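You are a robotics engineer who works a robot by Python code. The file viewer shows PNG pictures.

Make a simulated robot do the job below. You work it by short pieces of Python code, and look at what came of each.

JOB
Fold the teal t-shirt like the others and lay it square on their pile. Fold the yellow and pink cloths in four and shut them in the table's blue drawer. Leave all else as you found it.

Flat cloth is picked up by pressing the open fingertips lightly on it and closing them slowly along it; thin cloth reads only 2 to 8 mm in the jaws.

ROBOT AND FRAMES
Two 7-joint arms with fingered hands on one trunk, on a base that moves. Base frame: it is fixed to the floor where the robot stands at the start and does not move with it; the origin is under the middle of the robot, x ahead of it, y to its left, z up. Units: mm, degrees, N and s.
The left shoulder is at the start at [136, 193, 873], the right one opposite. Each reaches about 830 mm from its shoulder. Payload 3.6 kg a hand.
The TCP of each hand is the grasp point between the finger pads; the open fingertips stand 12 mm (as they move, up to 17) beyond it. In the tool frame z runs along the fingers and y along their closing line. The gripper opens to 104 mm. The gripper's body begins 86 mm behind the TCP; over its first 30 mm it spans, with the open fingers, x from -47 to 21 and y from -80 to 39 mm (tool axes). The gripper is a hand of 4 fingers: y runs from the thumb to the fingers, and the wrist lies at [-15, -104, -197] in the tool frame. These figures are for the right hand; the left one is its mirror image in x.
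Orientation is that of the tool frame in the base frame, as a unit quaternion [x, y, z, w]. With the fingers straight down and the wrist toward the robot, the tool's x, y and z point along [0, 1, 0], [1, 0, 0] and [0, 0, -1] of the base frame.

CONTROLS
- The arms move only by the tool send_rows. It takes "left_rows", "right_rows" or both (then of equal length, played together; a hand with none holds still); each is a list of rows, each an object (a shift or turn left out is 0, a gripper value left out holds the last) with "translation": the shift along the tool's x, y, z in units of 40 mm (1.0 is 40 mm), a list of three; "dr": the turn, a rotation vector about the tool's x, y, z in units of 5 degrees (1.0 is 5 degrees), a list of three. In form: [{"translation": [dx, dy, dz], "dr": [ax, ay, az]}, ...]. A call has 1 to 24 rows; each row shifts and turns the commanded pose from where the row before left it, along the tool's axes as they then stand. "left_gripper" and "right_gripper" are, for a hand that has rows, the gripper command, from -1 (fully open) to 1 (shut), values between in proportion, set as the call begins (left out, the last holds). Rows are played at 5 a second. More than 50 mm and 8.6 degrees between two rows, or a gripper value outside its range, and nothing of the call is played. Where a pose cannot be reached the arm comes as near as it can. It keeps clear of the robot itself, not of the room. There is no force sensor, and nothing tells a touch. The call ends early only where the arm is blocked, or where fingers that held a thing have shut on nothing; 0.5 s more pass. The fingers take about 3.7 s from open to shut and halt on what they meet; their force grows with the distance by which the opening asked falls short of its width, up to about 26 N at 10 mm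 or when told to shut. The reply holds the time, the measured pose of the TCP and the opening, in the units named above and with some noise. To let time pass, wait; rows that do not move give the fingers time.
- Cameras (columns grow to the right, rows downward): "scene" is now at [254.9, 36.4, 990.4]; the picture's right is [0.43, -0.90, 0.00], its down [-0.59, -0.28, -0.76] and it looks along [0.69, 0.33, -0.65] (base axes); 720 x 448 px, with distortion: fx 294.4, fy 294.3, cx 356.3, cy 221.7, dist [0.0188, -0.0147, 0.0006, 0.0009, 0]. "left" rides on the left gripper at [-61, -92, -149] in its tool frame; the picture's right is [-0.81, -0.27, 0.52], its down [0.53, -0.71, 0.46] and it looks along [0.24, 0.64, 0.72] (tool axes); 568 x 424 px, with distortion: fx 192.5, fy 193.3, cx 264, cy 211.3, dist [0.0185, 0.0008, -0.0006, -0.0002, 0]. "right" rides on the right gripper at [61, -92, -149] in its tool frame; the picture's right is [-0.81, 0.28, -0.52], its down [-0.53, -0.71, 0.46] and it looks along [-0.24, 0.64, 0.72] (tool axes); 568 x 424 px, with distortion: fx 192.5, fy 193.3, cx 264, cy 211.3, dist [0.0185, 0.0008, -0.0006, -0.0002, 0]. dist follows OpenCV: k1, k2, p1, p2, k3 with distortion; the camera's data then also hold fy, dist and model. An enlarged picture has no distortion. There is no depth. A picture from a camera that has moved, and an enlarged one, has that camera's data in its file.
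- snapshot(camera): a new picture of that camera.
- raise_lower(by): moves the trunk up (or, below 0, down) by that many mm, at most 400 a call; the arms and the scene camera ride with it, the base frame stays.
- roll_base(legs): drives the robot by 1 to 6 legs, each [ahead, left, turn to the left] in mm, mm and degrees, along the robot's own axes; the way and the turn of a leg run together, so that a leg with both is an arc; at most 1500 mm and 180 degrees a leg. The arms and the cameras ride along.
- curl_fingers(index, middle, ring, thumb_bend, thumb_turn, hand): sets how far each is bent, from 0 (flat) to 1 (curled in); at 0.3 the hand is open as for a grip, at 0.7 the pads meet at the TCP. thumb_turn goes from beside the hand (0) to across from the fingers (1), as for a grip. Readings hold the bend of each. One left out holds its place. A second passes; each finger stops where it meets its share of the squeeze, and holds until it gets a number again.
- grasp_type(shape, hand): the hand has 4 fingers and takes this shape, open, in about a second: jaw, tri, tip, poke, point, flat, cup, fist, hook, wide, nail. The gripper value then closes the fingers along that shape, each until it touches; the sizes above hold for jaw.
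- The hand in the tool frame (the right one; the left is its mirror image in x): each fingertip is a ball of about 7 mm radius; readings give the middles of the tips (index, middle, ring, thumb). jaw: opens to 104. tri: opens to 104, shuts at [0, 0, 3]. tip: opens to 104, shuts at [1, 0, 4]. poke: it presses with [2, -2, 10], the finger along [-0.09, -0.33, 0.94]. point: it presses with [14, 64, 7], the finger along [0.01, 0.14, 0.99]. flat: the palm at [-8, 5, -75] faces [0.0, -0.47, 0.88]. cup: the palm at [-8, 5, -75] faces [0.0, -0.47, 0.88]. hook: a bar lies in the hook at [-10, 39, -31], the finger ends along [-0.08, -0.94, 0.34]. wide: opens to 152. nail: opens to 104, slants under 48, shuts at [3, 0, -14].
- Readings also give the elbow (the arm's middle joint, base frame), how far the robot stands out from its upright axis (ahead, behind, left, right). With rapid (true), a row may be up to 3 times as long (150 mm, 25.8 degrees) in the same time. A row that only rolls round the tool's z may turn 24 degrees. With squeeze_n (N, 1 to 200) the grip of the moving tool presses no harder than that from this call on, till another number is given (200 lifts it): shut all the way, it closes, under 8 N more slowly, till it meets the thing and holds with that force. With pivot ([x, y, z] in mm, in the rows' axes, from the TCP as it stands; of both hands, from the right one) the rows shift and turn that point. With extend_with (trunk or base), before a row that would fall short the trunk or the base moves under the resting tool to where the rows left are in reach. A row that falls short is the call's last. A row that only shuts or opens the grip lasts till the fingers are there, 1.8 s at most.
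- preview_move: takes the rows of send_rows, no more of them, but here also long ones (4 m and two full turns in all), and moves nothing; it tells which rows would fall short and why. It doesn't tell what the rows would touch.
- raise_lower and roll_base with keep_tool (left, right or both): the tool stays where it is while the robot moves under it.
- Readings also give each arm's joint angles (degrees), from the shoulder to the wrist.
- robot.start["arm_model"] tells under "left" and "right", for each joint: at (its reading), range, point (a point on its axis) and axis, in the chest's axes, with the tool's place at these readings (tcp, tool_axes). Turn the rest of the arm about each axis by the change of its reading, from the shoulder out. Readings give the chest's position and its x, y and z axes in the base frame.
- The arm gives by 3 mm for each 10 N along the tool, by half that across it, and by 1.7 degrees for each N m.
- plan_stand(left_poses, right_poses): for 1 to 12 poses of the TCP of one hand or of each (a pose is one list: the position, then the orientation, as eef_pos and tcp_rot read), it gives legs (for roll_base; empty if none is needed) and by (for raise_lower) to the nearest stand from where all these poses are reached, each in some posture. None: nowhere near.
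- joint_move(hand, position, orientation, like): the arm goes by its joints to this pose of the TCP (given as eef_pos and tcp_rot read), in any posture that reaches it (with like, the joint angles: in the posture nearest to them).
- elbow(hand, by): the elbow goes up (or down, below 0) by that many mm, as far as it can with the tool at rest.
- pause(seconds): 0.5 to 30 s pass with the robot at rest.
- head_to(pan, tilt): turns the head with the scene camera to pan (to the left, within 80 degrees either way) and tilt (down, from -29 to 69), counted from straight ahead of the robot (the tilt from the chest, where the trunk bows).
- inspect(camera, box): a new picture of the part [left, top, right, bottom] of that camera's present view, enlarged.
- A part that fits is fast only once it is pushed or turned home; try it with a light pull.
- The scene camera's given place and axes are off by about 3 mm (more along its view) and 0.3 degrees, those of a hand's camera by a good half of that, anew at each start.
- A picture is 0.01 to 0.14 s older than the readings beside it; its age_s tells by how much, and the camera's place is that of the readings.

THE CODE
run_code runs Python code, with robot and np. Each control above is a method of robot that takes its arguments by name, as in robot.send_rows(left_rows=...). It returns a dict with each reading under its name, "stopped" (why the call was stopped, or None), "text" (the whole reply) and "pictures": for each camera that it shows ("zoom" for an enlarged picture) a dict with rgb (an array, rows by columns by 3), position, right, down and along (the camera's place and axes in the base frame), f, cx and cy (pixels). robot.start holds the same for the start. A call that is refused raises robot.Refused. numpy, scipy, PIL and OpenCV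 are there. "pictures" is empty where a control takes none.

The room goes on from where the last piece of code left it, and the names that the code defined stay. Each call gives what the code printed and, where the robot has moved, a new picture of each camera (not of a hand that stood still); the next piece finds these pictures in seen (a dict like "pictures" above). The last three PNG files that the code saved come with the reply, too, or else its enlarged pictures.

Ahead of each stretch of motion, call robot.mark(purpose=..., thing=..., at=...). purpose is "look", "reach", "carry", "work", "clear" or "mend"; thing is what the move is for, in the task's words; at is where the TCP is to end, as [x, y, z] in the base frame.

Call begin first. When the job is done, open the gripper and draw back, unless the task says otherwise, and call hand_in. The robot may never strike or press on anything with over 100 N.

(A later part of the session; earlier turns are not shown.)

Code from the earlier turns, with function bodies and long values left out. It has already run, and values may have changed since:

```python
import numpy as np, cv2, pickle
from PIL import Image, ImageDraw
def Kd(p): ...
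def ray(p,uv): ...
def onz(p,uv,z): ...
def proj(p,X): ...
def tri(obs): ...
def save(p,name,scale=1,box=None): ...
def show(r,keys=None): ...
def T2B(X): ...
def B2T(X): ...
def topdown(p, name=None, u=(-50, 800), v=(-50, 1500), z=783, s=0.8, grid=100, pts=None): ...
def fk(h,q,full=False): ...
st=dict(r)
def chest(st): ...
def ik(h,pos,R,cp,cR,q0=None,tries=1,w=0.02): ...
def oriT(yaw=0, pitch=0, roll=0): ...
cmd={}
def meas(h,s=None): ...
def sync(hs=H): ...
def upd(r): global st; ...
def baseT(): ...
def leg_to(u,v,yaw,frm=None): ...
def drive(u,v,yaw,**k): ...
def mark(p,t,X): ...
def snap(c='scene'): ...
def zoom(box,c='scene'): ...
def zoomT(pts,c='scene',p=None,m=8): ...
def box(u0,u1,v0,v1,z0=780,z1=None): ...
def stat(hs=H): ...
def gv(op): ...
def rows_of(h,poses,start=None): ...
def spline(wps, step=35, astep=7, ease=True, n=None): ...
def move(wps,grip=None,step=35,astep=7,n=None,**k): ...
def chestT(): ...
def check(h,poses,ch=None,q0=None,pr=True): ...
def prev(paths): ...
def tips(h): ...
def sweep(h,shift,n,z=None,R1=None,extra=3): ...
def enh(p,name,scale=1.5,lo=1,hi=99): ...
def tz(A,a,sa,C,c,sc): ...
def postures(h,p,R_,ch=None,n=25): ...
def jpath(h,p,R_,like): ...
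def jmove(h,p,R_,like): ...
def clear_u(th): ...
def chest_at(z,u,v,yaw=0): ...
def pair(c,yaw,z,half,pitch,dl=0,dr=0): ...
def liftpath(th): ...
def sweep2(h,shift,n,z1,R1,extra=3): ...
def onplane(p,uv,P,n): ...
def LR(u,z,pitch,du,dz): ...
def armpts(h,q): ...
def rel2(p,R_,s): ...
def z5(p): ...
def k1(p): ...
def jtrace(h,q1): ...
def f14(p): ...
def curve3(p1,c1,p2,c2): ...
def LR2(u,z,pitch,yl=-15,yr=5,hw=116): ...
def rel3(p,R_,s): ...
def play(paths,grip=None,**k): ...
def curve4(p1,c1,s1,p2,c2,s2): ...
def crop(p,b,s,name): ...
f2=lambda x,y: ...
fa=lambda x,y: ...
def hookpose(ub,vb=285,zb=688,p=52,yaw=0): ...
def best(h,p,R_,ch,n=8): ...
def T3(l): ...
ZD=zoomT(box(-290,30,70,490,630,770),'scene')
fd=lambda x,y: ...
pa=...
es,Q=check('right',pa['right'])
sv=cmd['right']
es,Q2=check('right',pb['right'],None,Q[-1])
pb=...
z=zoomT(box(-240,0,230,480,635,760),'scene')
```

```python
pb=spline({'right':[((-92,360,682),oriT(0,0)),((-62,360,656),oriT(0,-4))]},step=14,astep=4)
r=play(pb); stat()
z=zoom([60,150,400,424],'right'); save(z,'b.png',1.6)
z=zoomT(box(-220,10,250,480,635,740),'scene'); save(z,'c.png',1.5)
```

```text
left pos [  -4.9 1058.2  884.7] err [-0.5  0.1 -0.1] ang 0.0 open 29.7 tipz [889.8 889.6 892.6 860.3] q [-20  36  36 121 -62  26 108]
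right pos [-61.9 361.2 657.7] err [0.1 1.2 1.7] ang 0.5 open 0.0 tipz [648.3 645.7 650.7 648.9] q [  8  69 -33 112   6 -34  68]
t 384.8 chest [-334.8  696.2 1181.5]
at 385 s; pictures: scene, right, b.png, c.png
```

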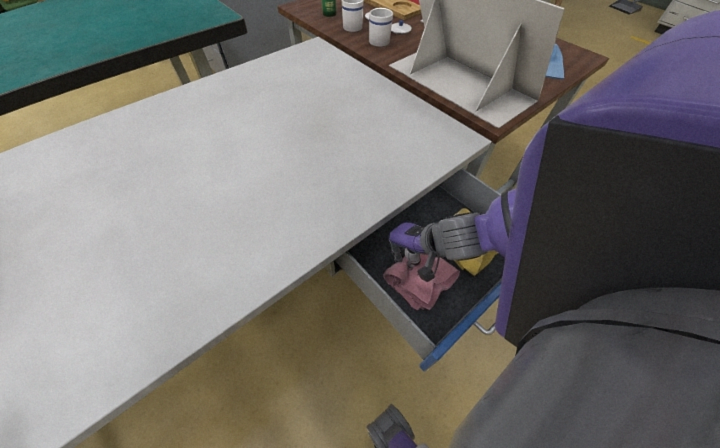

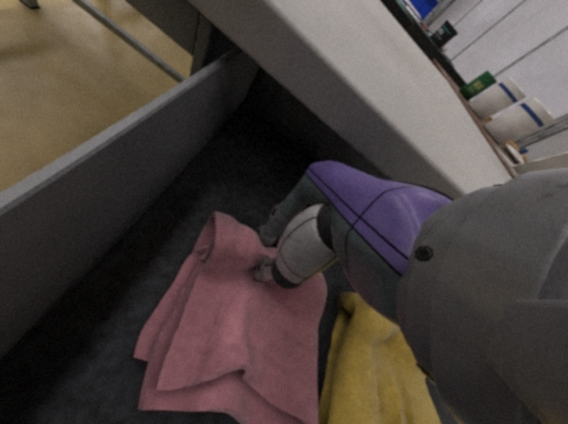

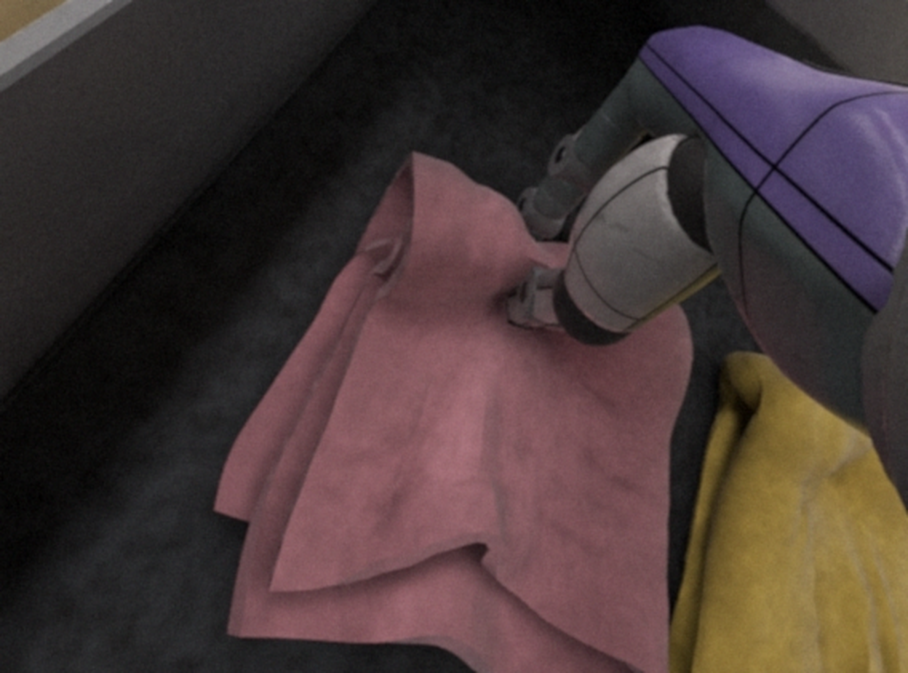

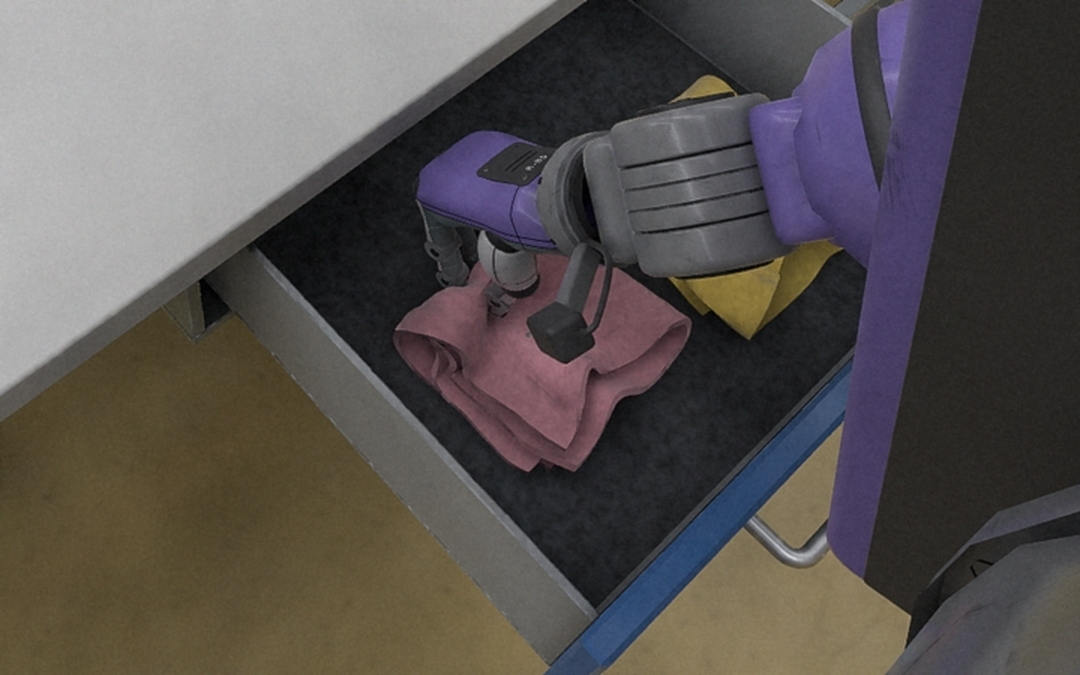

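```python
mark('clear','pink cloth',(-130,320,800))
rel=[(np.array([-62+13*t,360,657+6*t]),oriT(0,-4-2*t)) for t in (.15,.35,.55,.75,.9,1,1)]
r=play({'right':rel},grip={'right':gv(46)}); stat()
pa=spline({'right':[((-54,360,686),oriT(0,3)),((-78,352,720),oriT(0,13)),((-130,320,800),oriT(0,30))]},step=20,astep=5)
prev(pa)
r=play(pa); stat()
z=zoomT(box(-240,10,90,480,635,740),'scene'); save(z,'c.png',1.7)
PRD=snap('right'); topdown(PRD,'d.png',u=(-240,20),v=(60,500),z=650,s=2,grid=50)
z=zoom([40,200,420,424],'right'); save(z,'b.png',1.8)
```

```text
left pos [  -4.7 1058.   884.8] err [-0.2 -0.   0. ] ang 0.1 open 29.7 tipz [889.9 889.7 892.7 860.4] q [-20  36  36 121 -62  26 108]
right pos [-49.7 360.2 662.4] err [-0.7  0.2 -0.6] ang 0.4 open 47.2 tipz [648.7 647.9 652.2 656.1] q [ 14  70 -36 111  14 -36  62]
t 386.7 chest [-334.4  695.9 1181.5]
every row is in reach
right fingertips at the last pose, as now bent (base frame): [[537.0, 196.0, 811.0], [542.0, 179.0, 811.0], [546.0, 163.0, 814.0], [488.0, 175.0, 781.0]]
left pos [  -4.6 1058.1  885.1] err [-0.2  0.1  0.3] ang 0.1 open 29.7 tipz [890.2 890.  893.  860.7] q [-20  35  36 121 -62  26 108]
right pos [-130.2  319.6  799.3] err [-0.2 -0.4 -0.7] ang 0.5 open 47.2 tipz [803.9 804.  808.  774.7] q [-39  20  33 126 -69  12 105]
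t 389.3 chest [-335.   696.  1183.8]
at 389 s; pictures: scene, right, c.png, d.png, b.png
```

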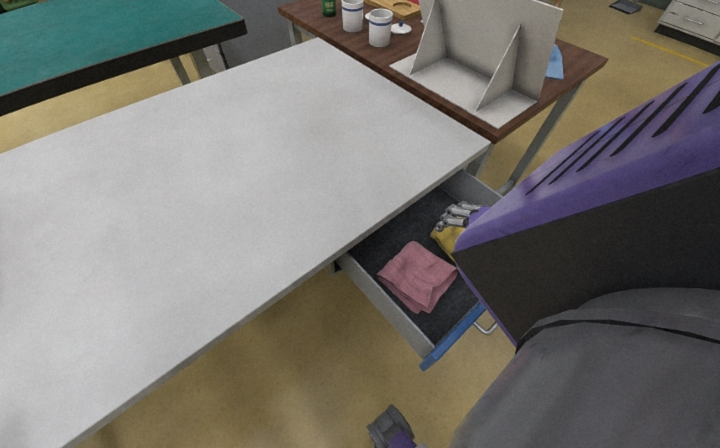

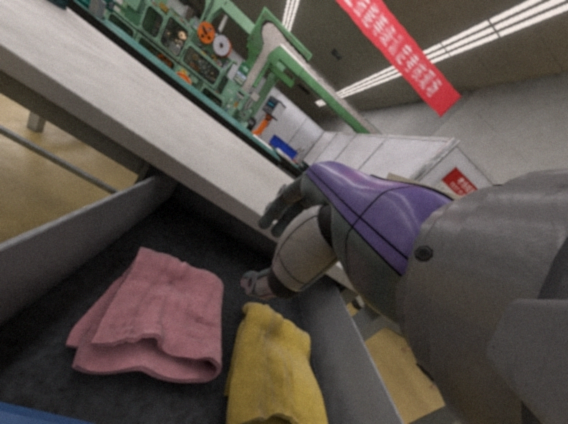

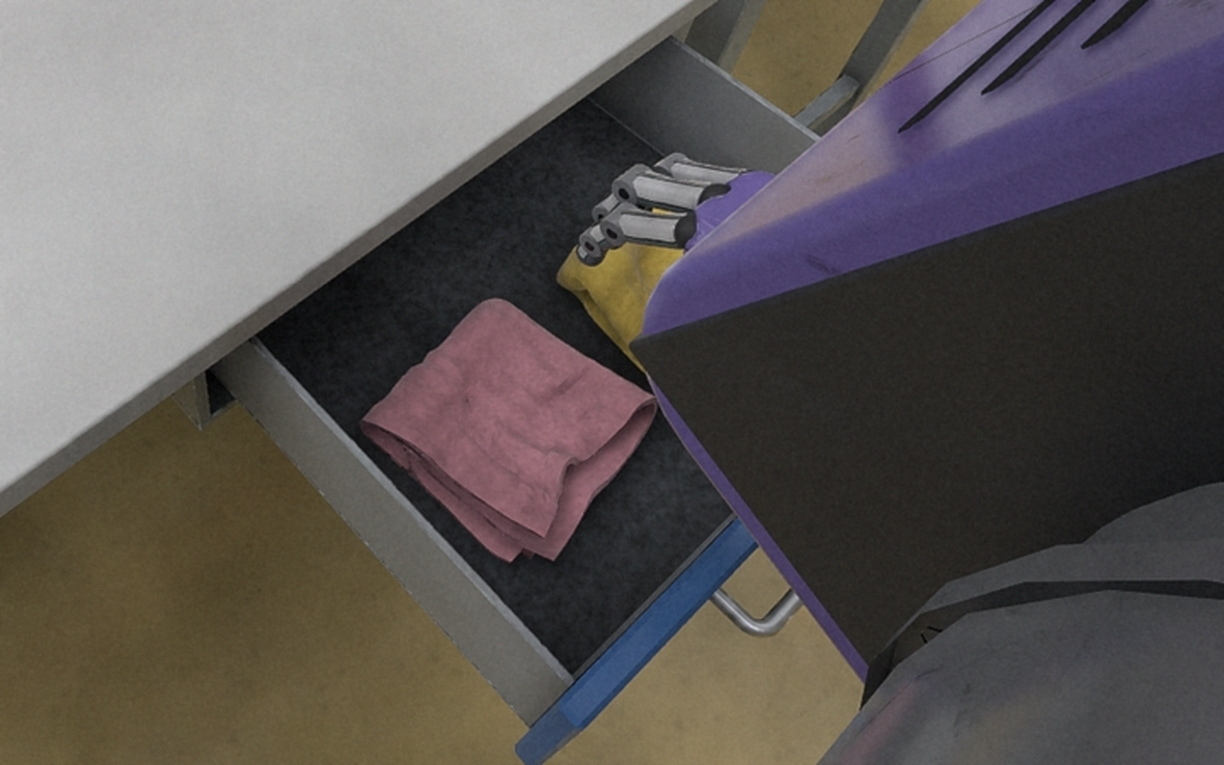

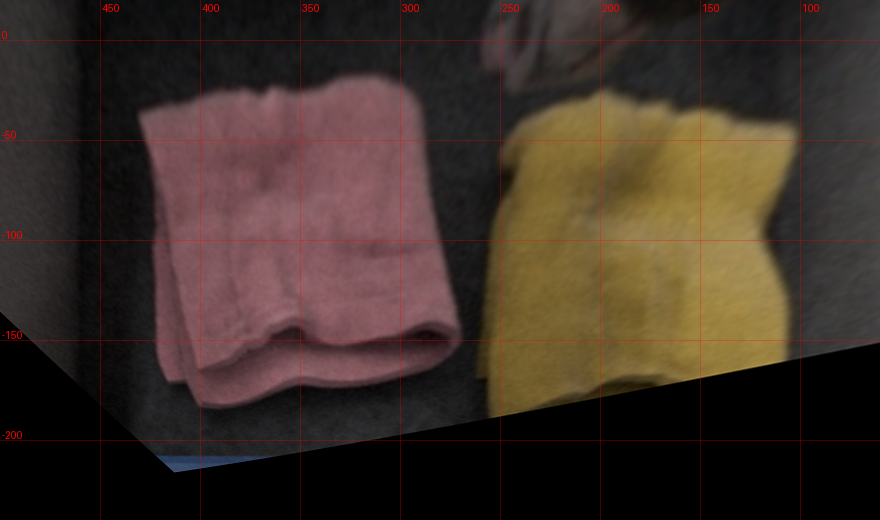

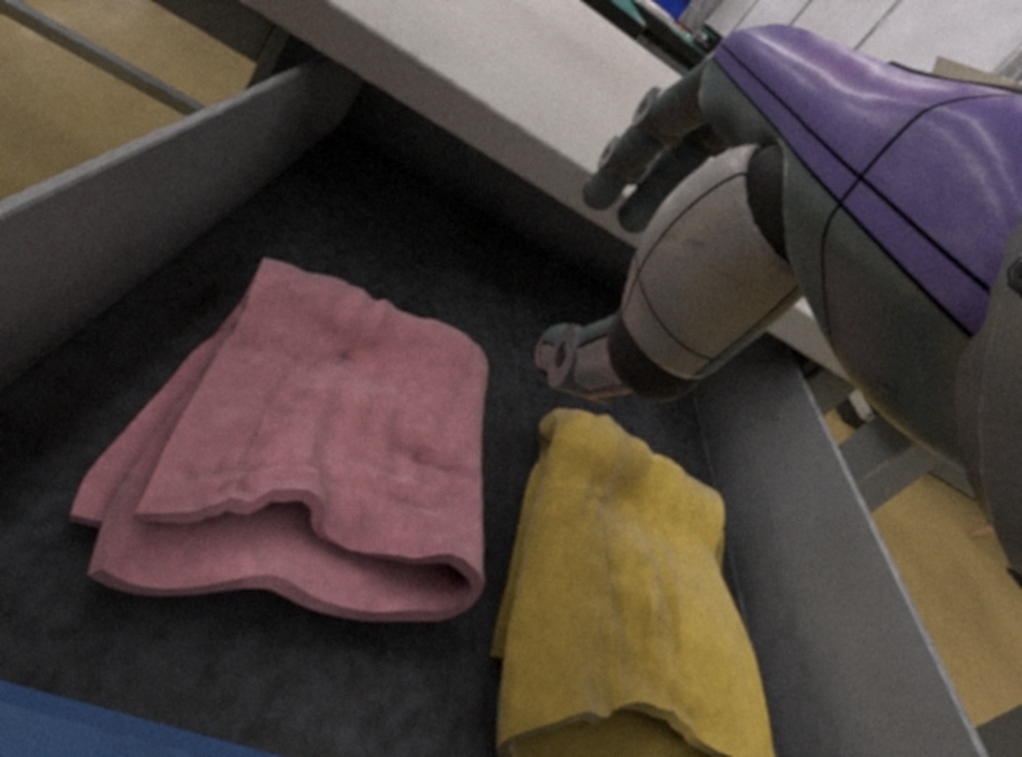

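```python
def gam(p,name,s=1.5,g=.6):
    a=(255*(p['rgb']/255.)**g).astype('u1'); Image.fromarray(a).resize((int(a.shape[1]*s),int(a.shape[0]*s)),Image.BICUBIC).save(name)
ZR=zoom([55,235,245,400],'right'); gam(ZR,'a.png',1.8)
ZS=zoom([365,235,470,320],'scene'); gam(ZS,'b.png',1.6)
print(ZR['rgb'].shape,ZS['rgb'].shape)
```

```text
(421, 568, 3) (450, 720, 3)
at 389 s; pictures: a.png, b.png
```

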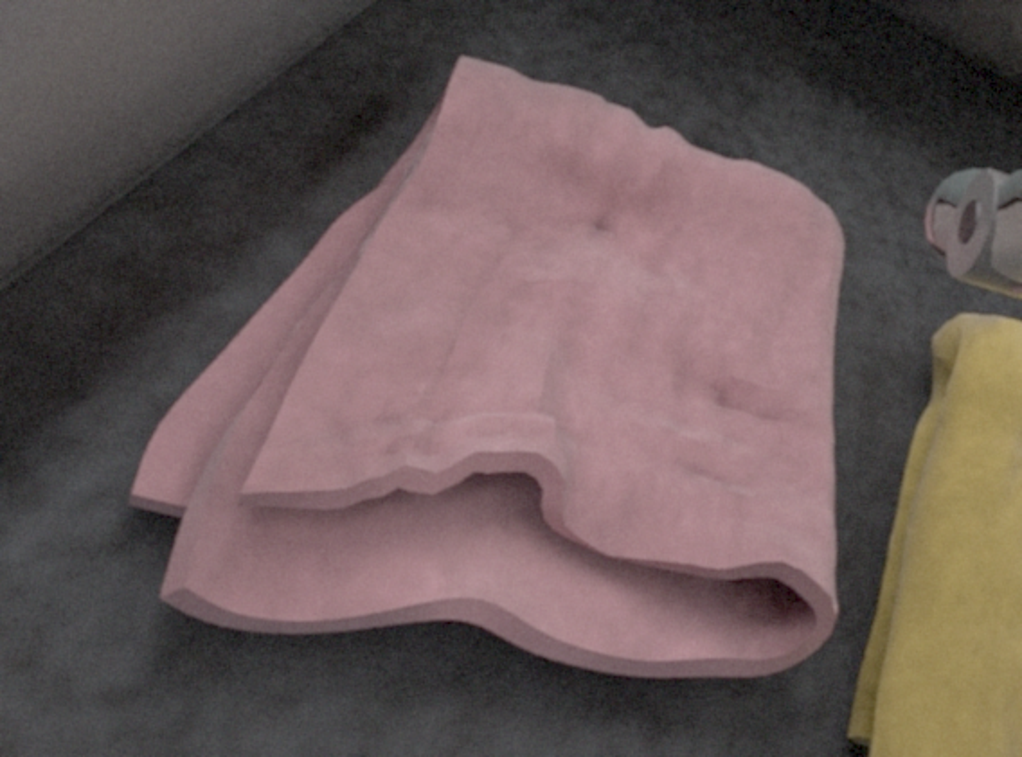

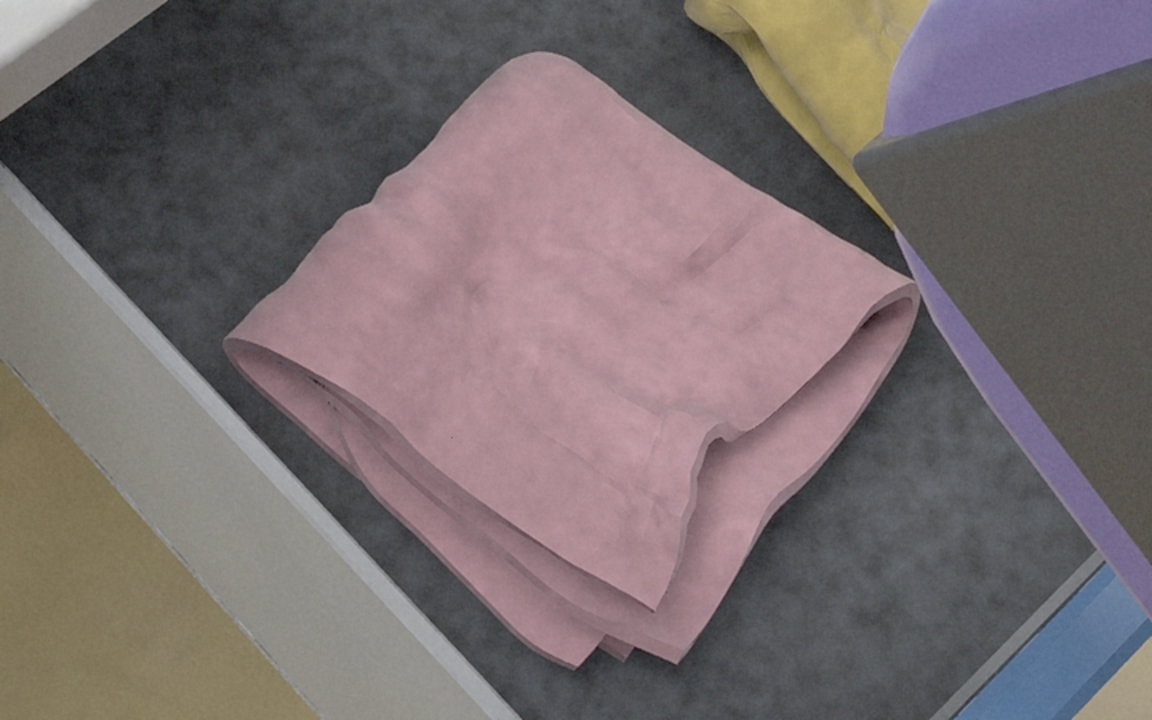

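```python
fr=lambda x,y:(x/1.8,y/1.8)
for nm,a,b in (('c4',(242,497),(655,608)),('c3',(163,597),(678,662)),('c2',(133,498),(577,668)),('loop',(790,570),(900,288)),('wave',(545,462),(718,428)),('spineL',(461,57),(228,340))):
    print(nm,T3([(ZR,fr(*a)),(ZS,fa(*b))]))
print('bar now',np.round(B2T(onz(ZD,fd(690,572),688))))
```

```text
c4 [-173.1  398.7  664.5]
c3 [-184.9  399.9  653.2]
c2 [-168.1  416.4  642.4]
loop [-159.6  294.6  681.5]
wave [-152.2  353.   670.4]
spineL [-47.4 428.2 657.3]
bar now [-281.  359.  688.]
at 389 s; pictures: none, as the robot has not moved
```

```python
mark('reach','blue drawer handle',(-330,290,657))
pa=spline({'right':[((-255,285,822),oriT(0,46)),((-345,280,775),oriT(0,50)),((-356,286,690),oriT(0,45)),((-338,290,657),oriT(0,42))]},step=32,astep=6)
check('right',pa['right']); prev(pa)
```

```text
right err [0 0 0 0 0 0 0 0 0 0 0 0 0] q end [-18   2  54  61 -41  81  47]
every row is in reach
right fingertips at the last pose, as now bent (base frame): [[342.0, 108.0, 674.0], [347.0, 92.0, 674.0], [350.0, 75.0, 678.0], [300.0, 90.0, 634.0]]
at 389 s; pictures: scene
```

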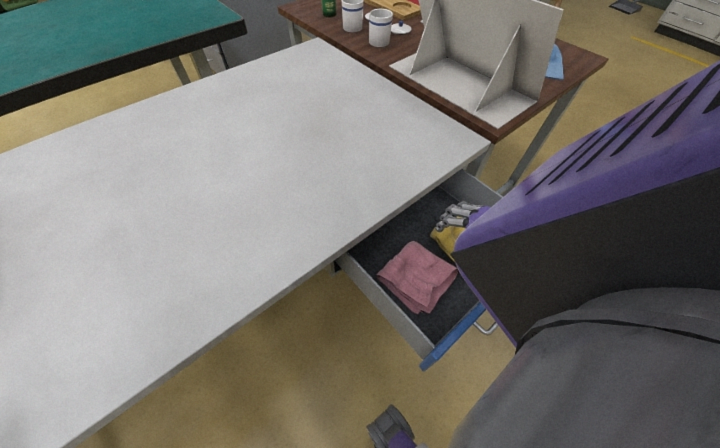

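```python
r=play(pa,grip={'right':gv(4)}); stat(); print(st['right_fingertips'])
z=zoom([150,120,400,330],'right'); save(z,'b.png',1.6)
z=zoomT(box(-300,10,90,480,635,740),'scene'); save(z,'c.png',1.5)
```

```text
left pos [  -4.6 1058.   884.8] err [-0.1 -0.1  0. ] ang 0.1 open 29.7 tipz [889.9 889.7 892.7 860.4] q [-20  36  36 121 -62  26 108]
right pos [-338.8  290.8  656.5] err [-0.8  0.8 -0.5] ang 0.2 open 3.8 tipz [652.3 652.4 655.4 640.4] q [-24   6  41  62 -27  76  40]
t 392.3 chest [-334.6  695.8 1182.1]
[[5.6, 8.8, 4.1], [-11.0, 9.1, 4.2], [-27.5, 10.1, 1.1], [-0.3, -9.9, 3.3]]
at 392 s; pictures: scene, right, b.png, c.png
```

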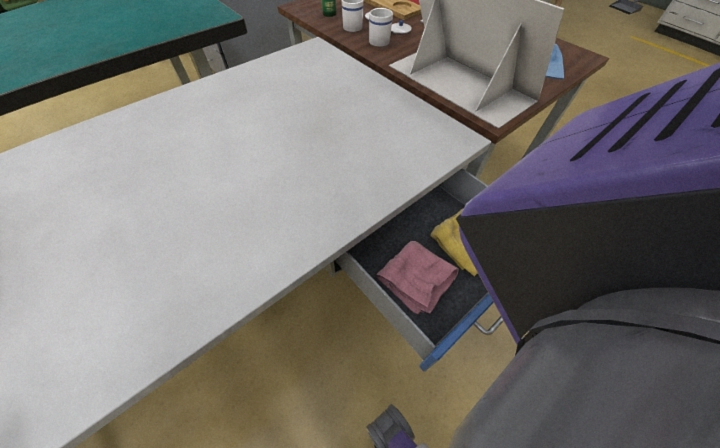

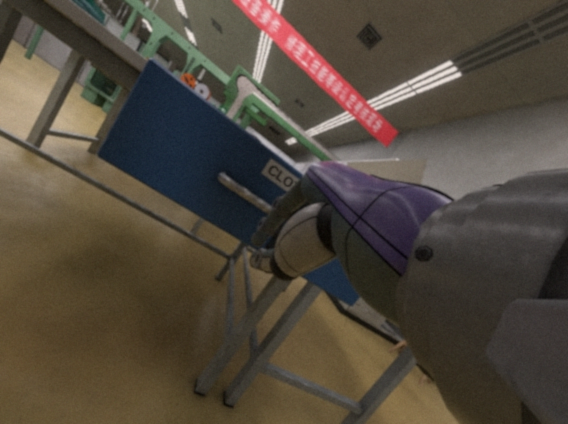

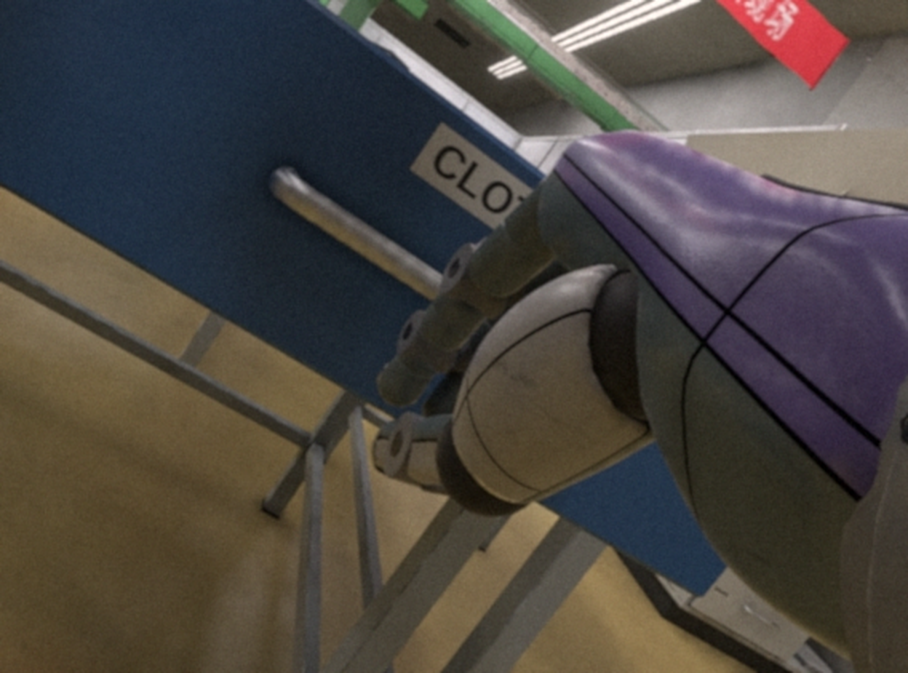

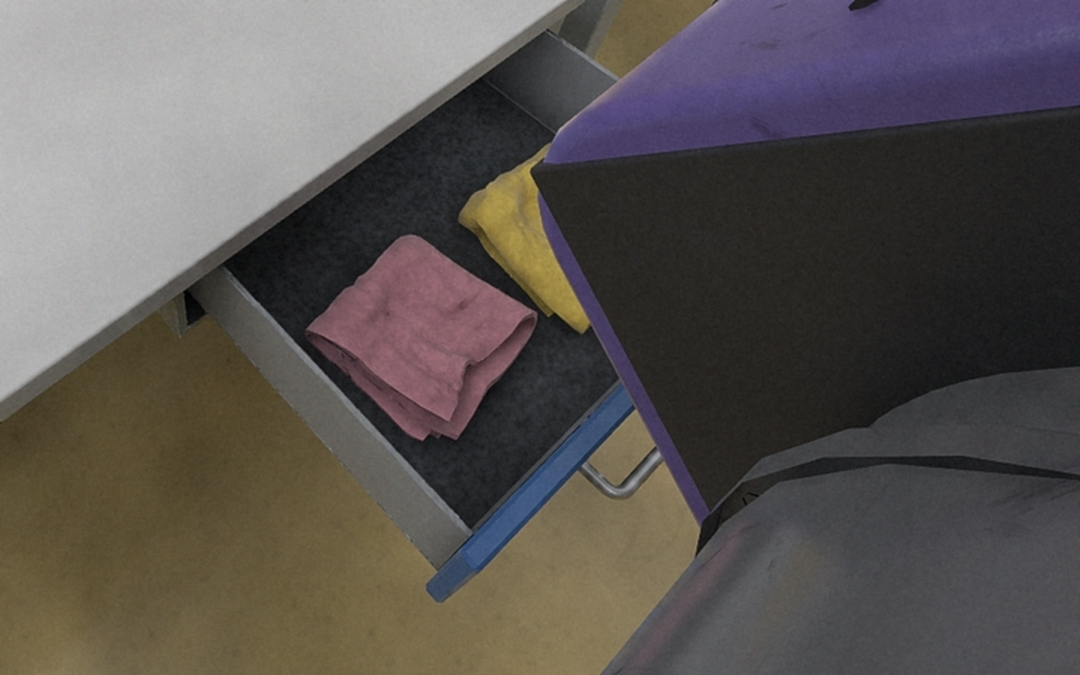

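```python
mark('work','blue drawer, push shut',(-52,290,660))
pa=spline({'right':[((-315,290,660),oriT(0,42))]},step=9)['right']
sv=cmd['right']; cmd['right']=pa[-1]
pb=spline({'right':[((-85,290,660),oriT(0,42))]},step=18)['right']; cmd['right']=sv
r=play({'right':pa+pb}); stat(); print(st['right_fingertips'])
ZC=zoomT(box(-160,30,80,490,630,770),'scene'); save(ZC,'c.png',1.6)
```

```text
left pos [  -4.9 1058.   884.9] err [-0.4 -0.1  0.1] ang 0.1 open 29.7 tipz [890.  889.8 892.8 860.5] q [-20  35  36 121 -62  26 108]
right pos [-88.2 290.1 657.7] err [-3.2  0.1 -2.3] ang 0.5 open 4.3 tipz [653.5 653.6 656.6 641.6] q [ -8  12  30  81 -36  40  52]
t 396.8 chest [-335.   695.8 1182.3]
[[5.6, 8.8, 4.1], [-11.0, 9.1, 4.2], [-27.5, 10.1, 1.1], [-0.3, -9.9, 3.3]]
at 397 s; pictures: scene, right, c.png
```

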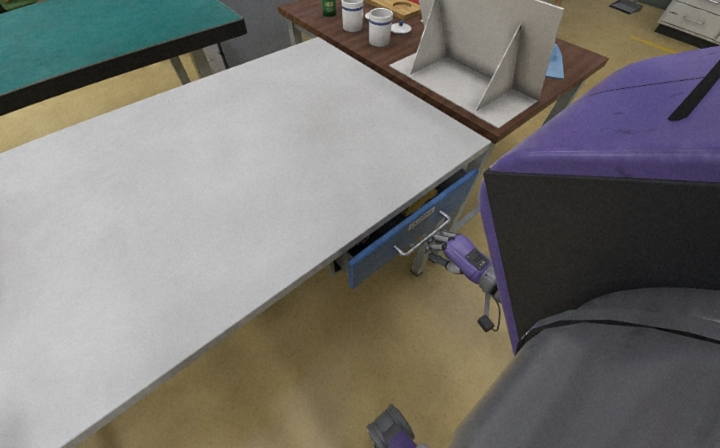

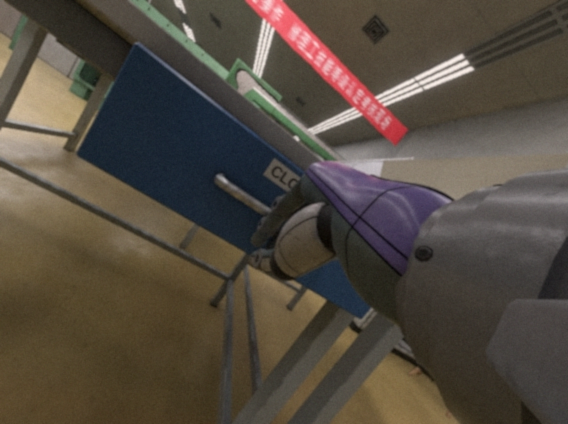

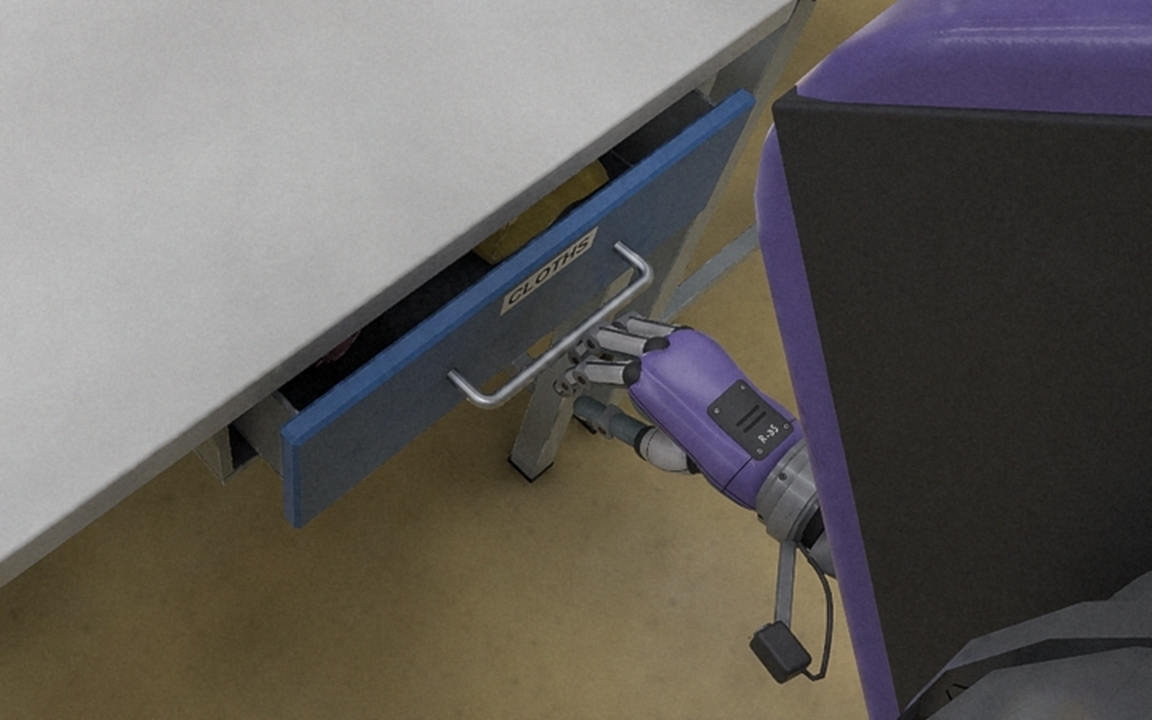

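```python
a=B2T(onz(ZC,fa(452,375),688)); b=B2T(onz(ZC,fa(619,245),688)); print(np.round(a,1),np.round(b,1))
rem=9.4-(a[0]+b[0])/2; print('left to go',rem)
u1=-85+rem
r=move({'right':[((-70,290,668),oriT(0,43)),((u1,290,668),oriT(0,43))]},step=7); stat()
ZC=zoomT(box(-160,30,80,490,630,770),'scene'); save(ZC,'c.png',1.6)
```

```text
[-33.5 360.2 688. ] [-33.8 199.4 688. ]
left to go 43.07414053989746
left pos [  -5.  1058.1  885. ] err [-0.6  0.1  0.2] ang 0.1 open 29.7 tipz [890.1 889.9 892.9 860.6] q [-20  35  36 121 -62  26 108]
right pos [-46.1 289.5 667.6] err [-4.1 -0.5 -0.4] ang 0.3 open 5.0 tipz [663.6 664.9 666.7 651.4] q [ -3  14  27  82 -36  36  53]
t 398.7 chest [-335.4  696.1 1182.3]
at 399 s; pictures: scene, right, c.png
```

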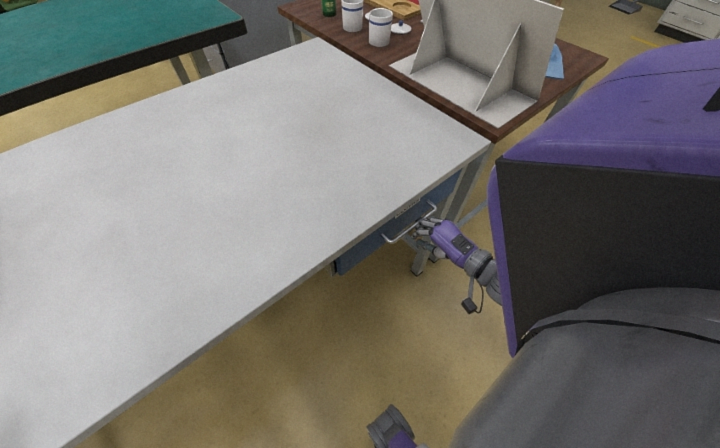

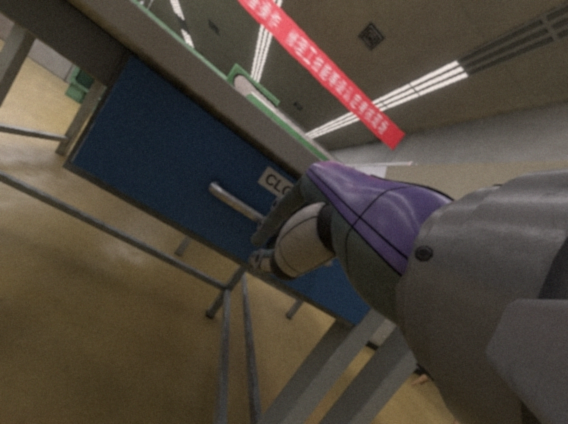

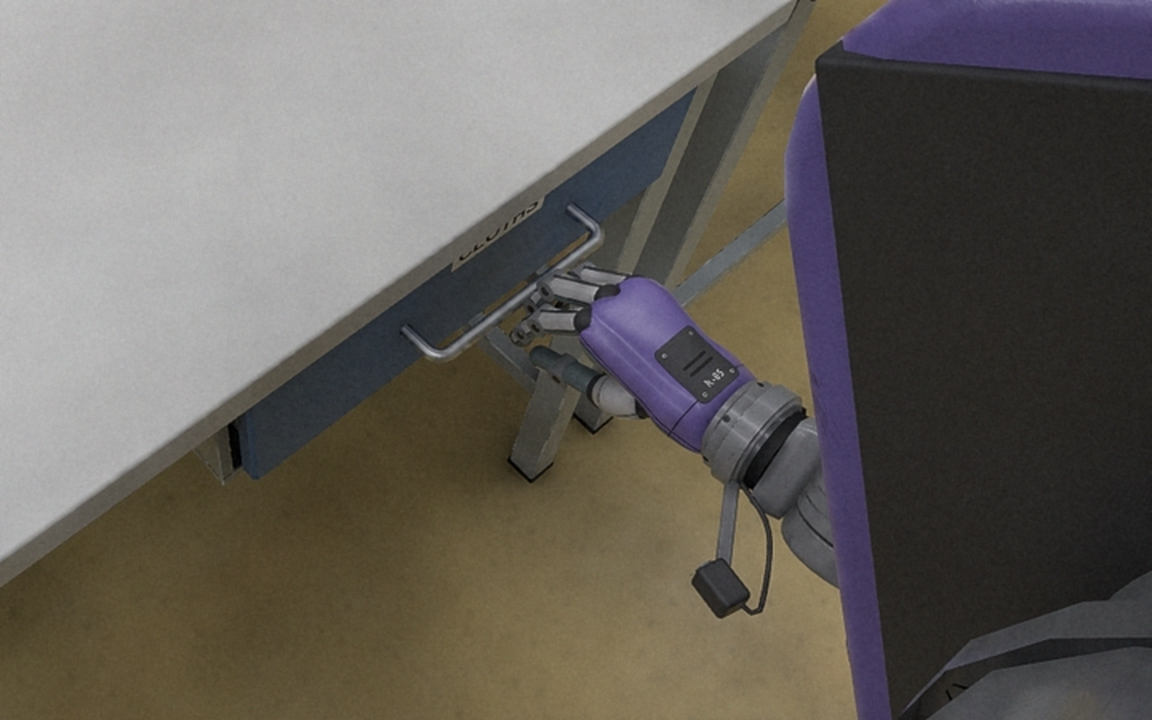

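```python
a=B2T(onz(ZC,fa(406,330),688)); b=B2T(onz(ZC,fa(572,207),688)); print(np.round(a,1),np.round(b,1))
m0=meas('right')[0].copy()
r=play({'right':[(np.array([u1+1.5,290,668]),oriT(0,43)),(np.array([u1+3,290,668]),oriT(0,43))]}); stat(); print('moved',meas('right')[0]-m0)
ZC2=zoomT(box(-160,30,80,490,630,770),'scene'); save(ZC2,'c.png',1.6)
```

```text
[ 10.  359.4 688. ] [  9.7 198.9 688. ]
left pos [  -5.4 1058.1  885. ] err [-0.9  0.1  0.2] ang 0.1 open 29.7 tipz [890.1 889.9 892.9 860.6] q [-20  35  36 121 -62  26 108]
right pos [-44.4 289.2 668.9] err [-5.5 -0.8  0.9] ang 0.5 open 4.3 tipz [664.9 664.8 668.1 652.7] q [ -3  14  27  82 -36  36  53]
t 399.3 chest [-335.7  696.2 1182.3]
moved [ 1.7 -0.3  1.3]
at 399 s; pictures: scene, c.png
```

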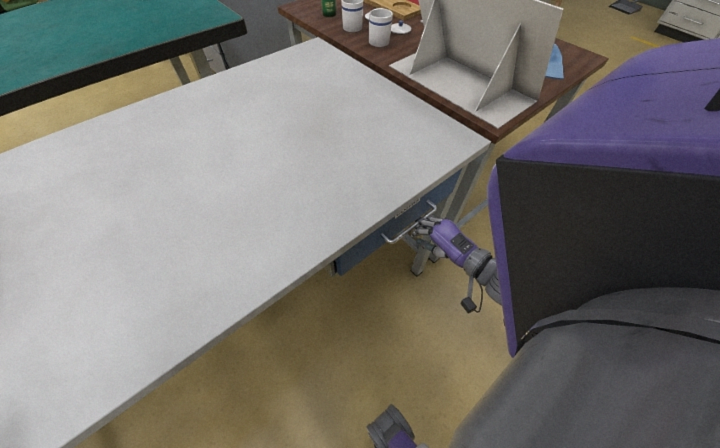

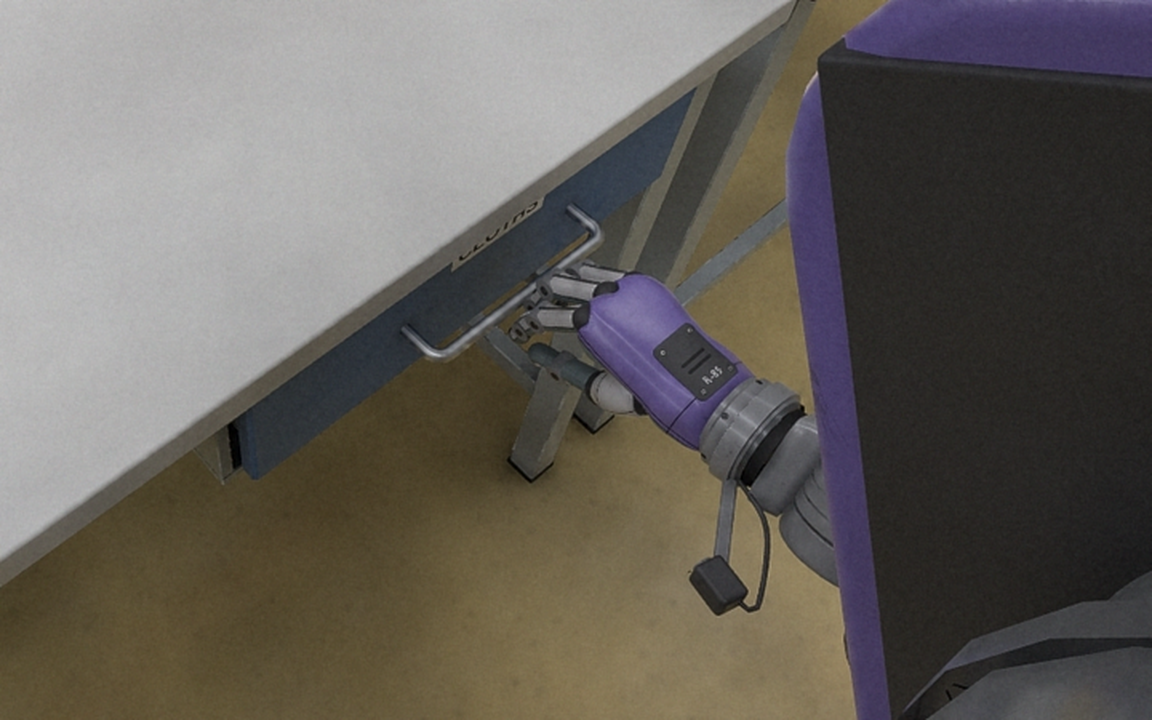

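```python
mark('clear','blue drawer',(-190,280,720))
pa=spline({'right':[((-110,288,675),oriT(0,46)),((-190,280,720),oriT(0,52))],'left':[((-50,1055,888),oriT(-14,45)),((-110,1050,880),oriT(-8,50))]},step=18,astep=6)
check('right',pa['right']);check('left',pa['left'])
r=play(pa,grip={'right':-1,'left':-1}); stat()
ZF=zoomT(box(-160,30,80,490,630,770),'scene'); save(ZF,'a.png',1.3)
upd(robot.head_to(pan=12,tilt=40))
p=snap('scene'); save(p,'s.png',2)
z=zoomT(box(240,640,1070,1410,778,900),'scene'); save(z,'c.png',1.7)
stat()
```

```text
right err [0 0 0 0 0 0 0 0 0 0 0] q end [-19   6  40  84 -27  60  48]
left err [0 0 0 0 0 0 0 0 0 0 0] q end [-26   3  45 127 -52  40  87]
left pos [-110.5 1049.7  879.4] err [-0.5 -0.3 -0.6] ang 0.1 open 97.0 tipz [914.2 915.7 918.  826.3] q [-28   5  44 126 -49  39  84]
right pos [-190.7  280.7  718.8] err [-0.7  0.7 -1.2] ang 0.6 open 97.4 tipz [755.7 755.2 758.9 664.6] q [-19   6  40  84 -27  60  48]
t 401.9 chest [-334.7  695.9 1183.5]
left pos [-110.2 1049.8  879.8] err [-0.2 -0.2 -0.2] ang 0.2 open 97.0 tipz [914.6 916.  918.3 826.7] q [-28   5  44 127 -49  39  84]
right pos [-190.5  280.6  718.7] err [-0.5  0.6 -1.3] ang 0.5 open 97.4 tipz [755.6 755.1 758.8 664.5] q [-19   6  40  84 -27  60  48]
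t 403.9 chest [-334.8  695.9 1183.4]
at 405 s; pictures: scene, right, left, a.png, s.png, c.png
```

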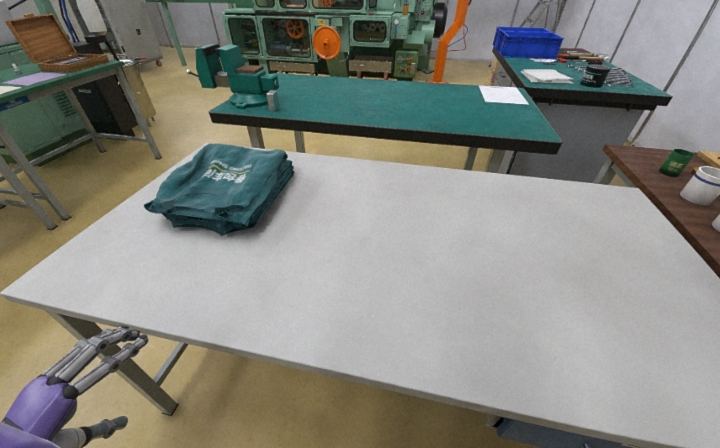

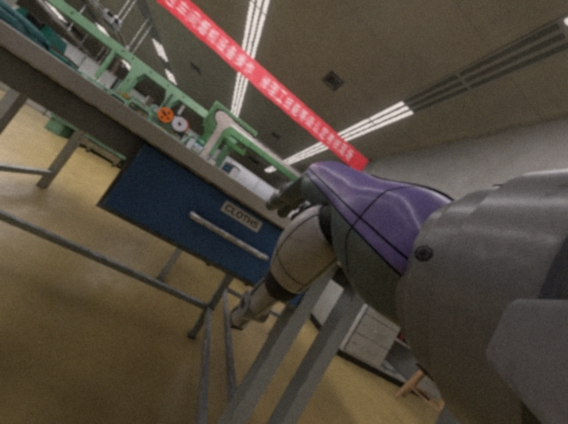

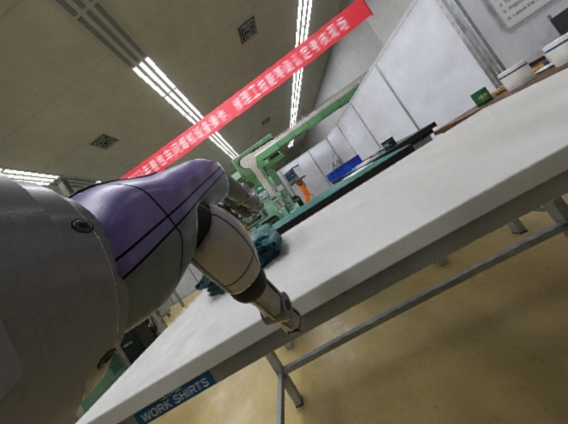

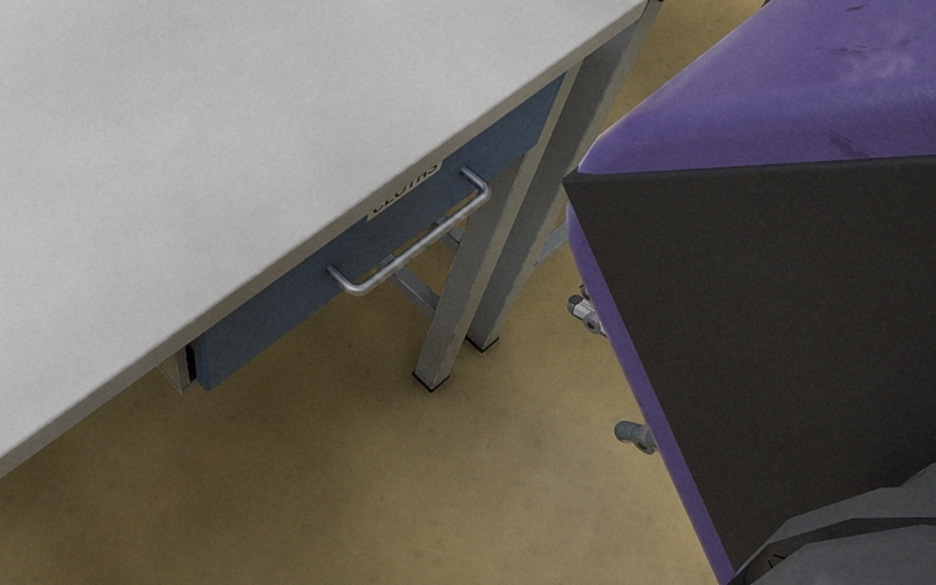

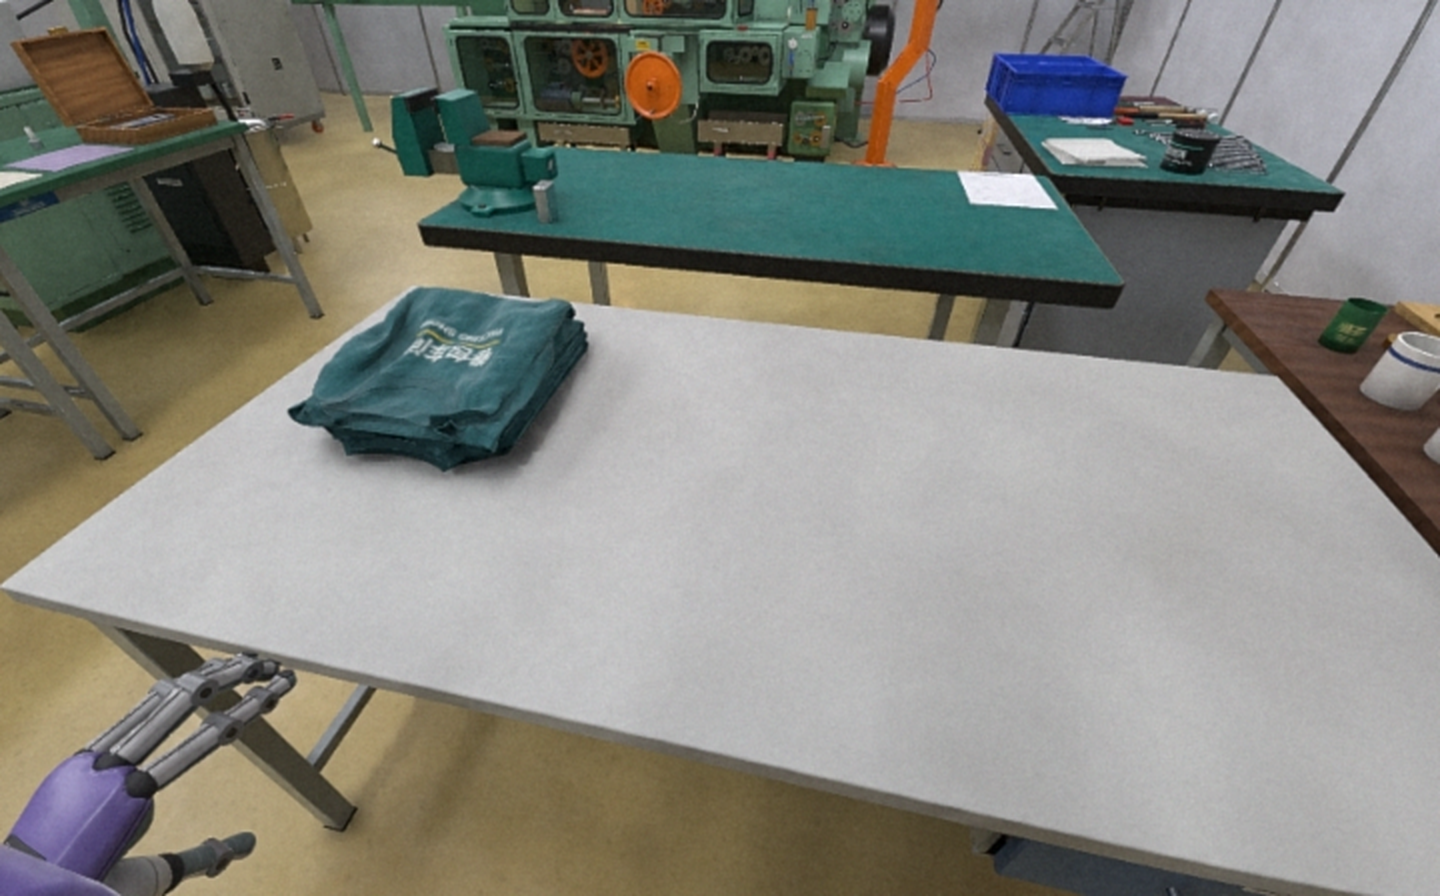

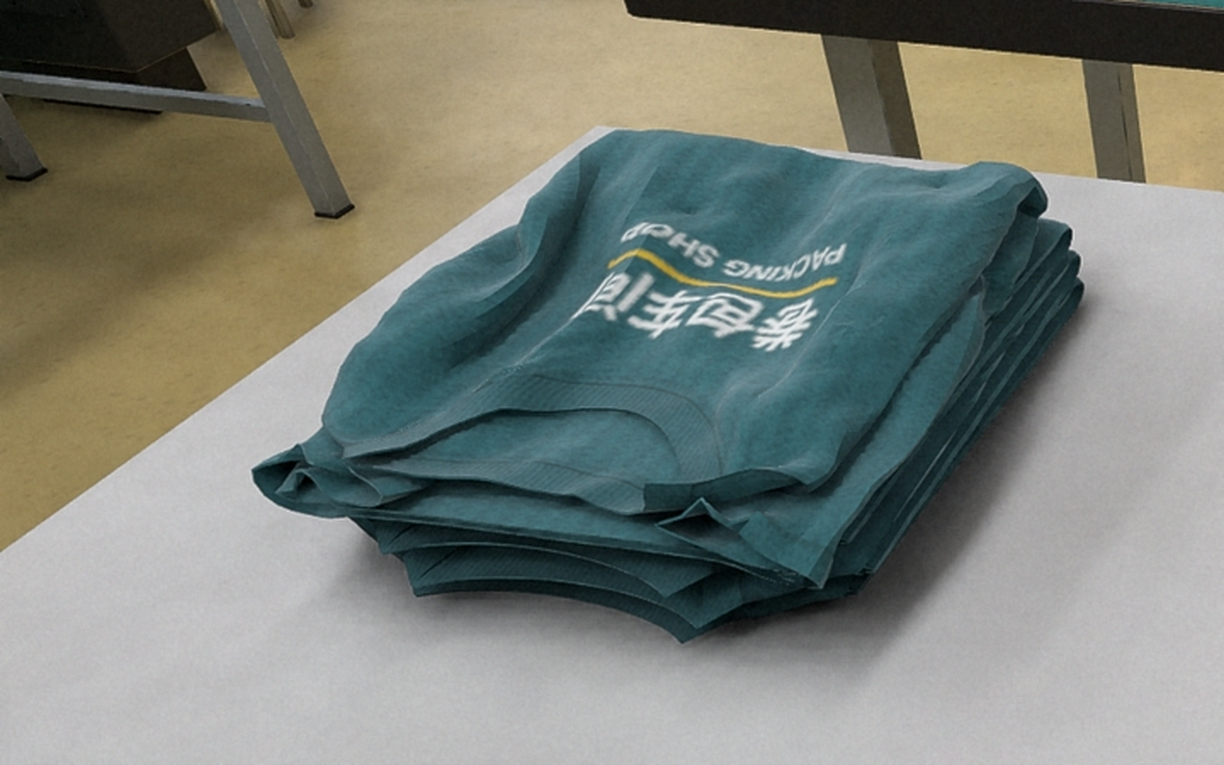

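```python
print(np.round(B2T(onz(ZF,(331/1.3,270/1.3),688)),1),np.round(B2T(onz(ZF,(465/1.3,171/1.3),688)),1),'(shut at first: u 9.4)')
```

```text
[  8.6 359.5 688. ] [  8.  200.4 688. ] (shut at first: u 9.4)
at 405 s; pictures: none, as the robot has not moved
```

Request:
hand_in()

```text
Handed in.
```

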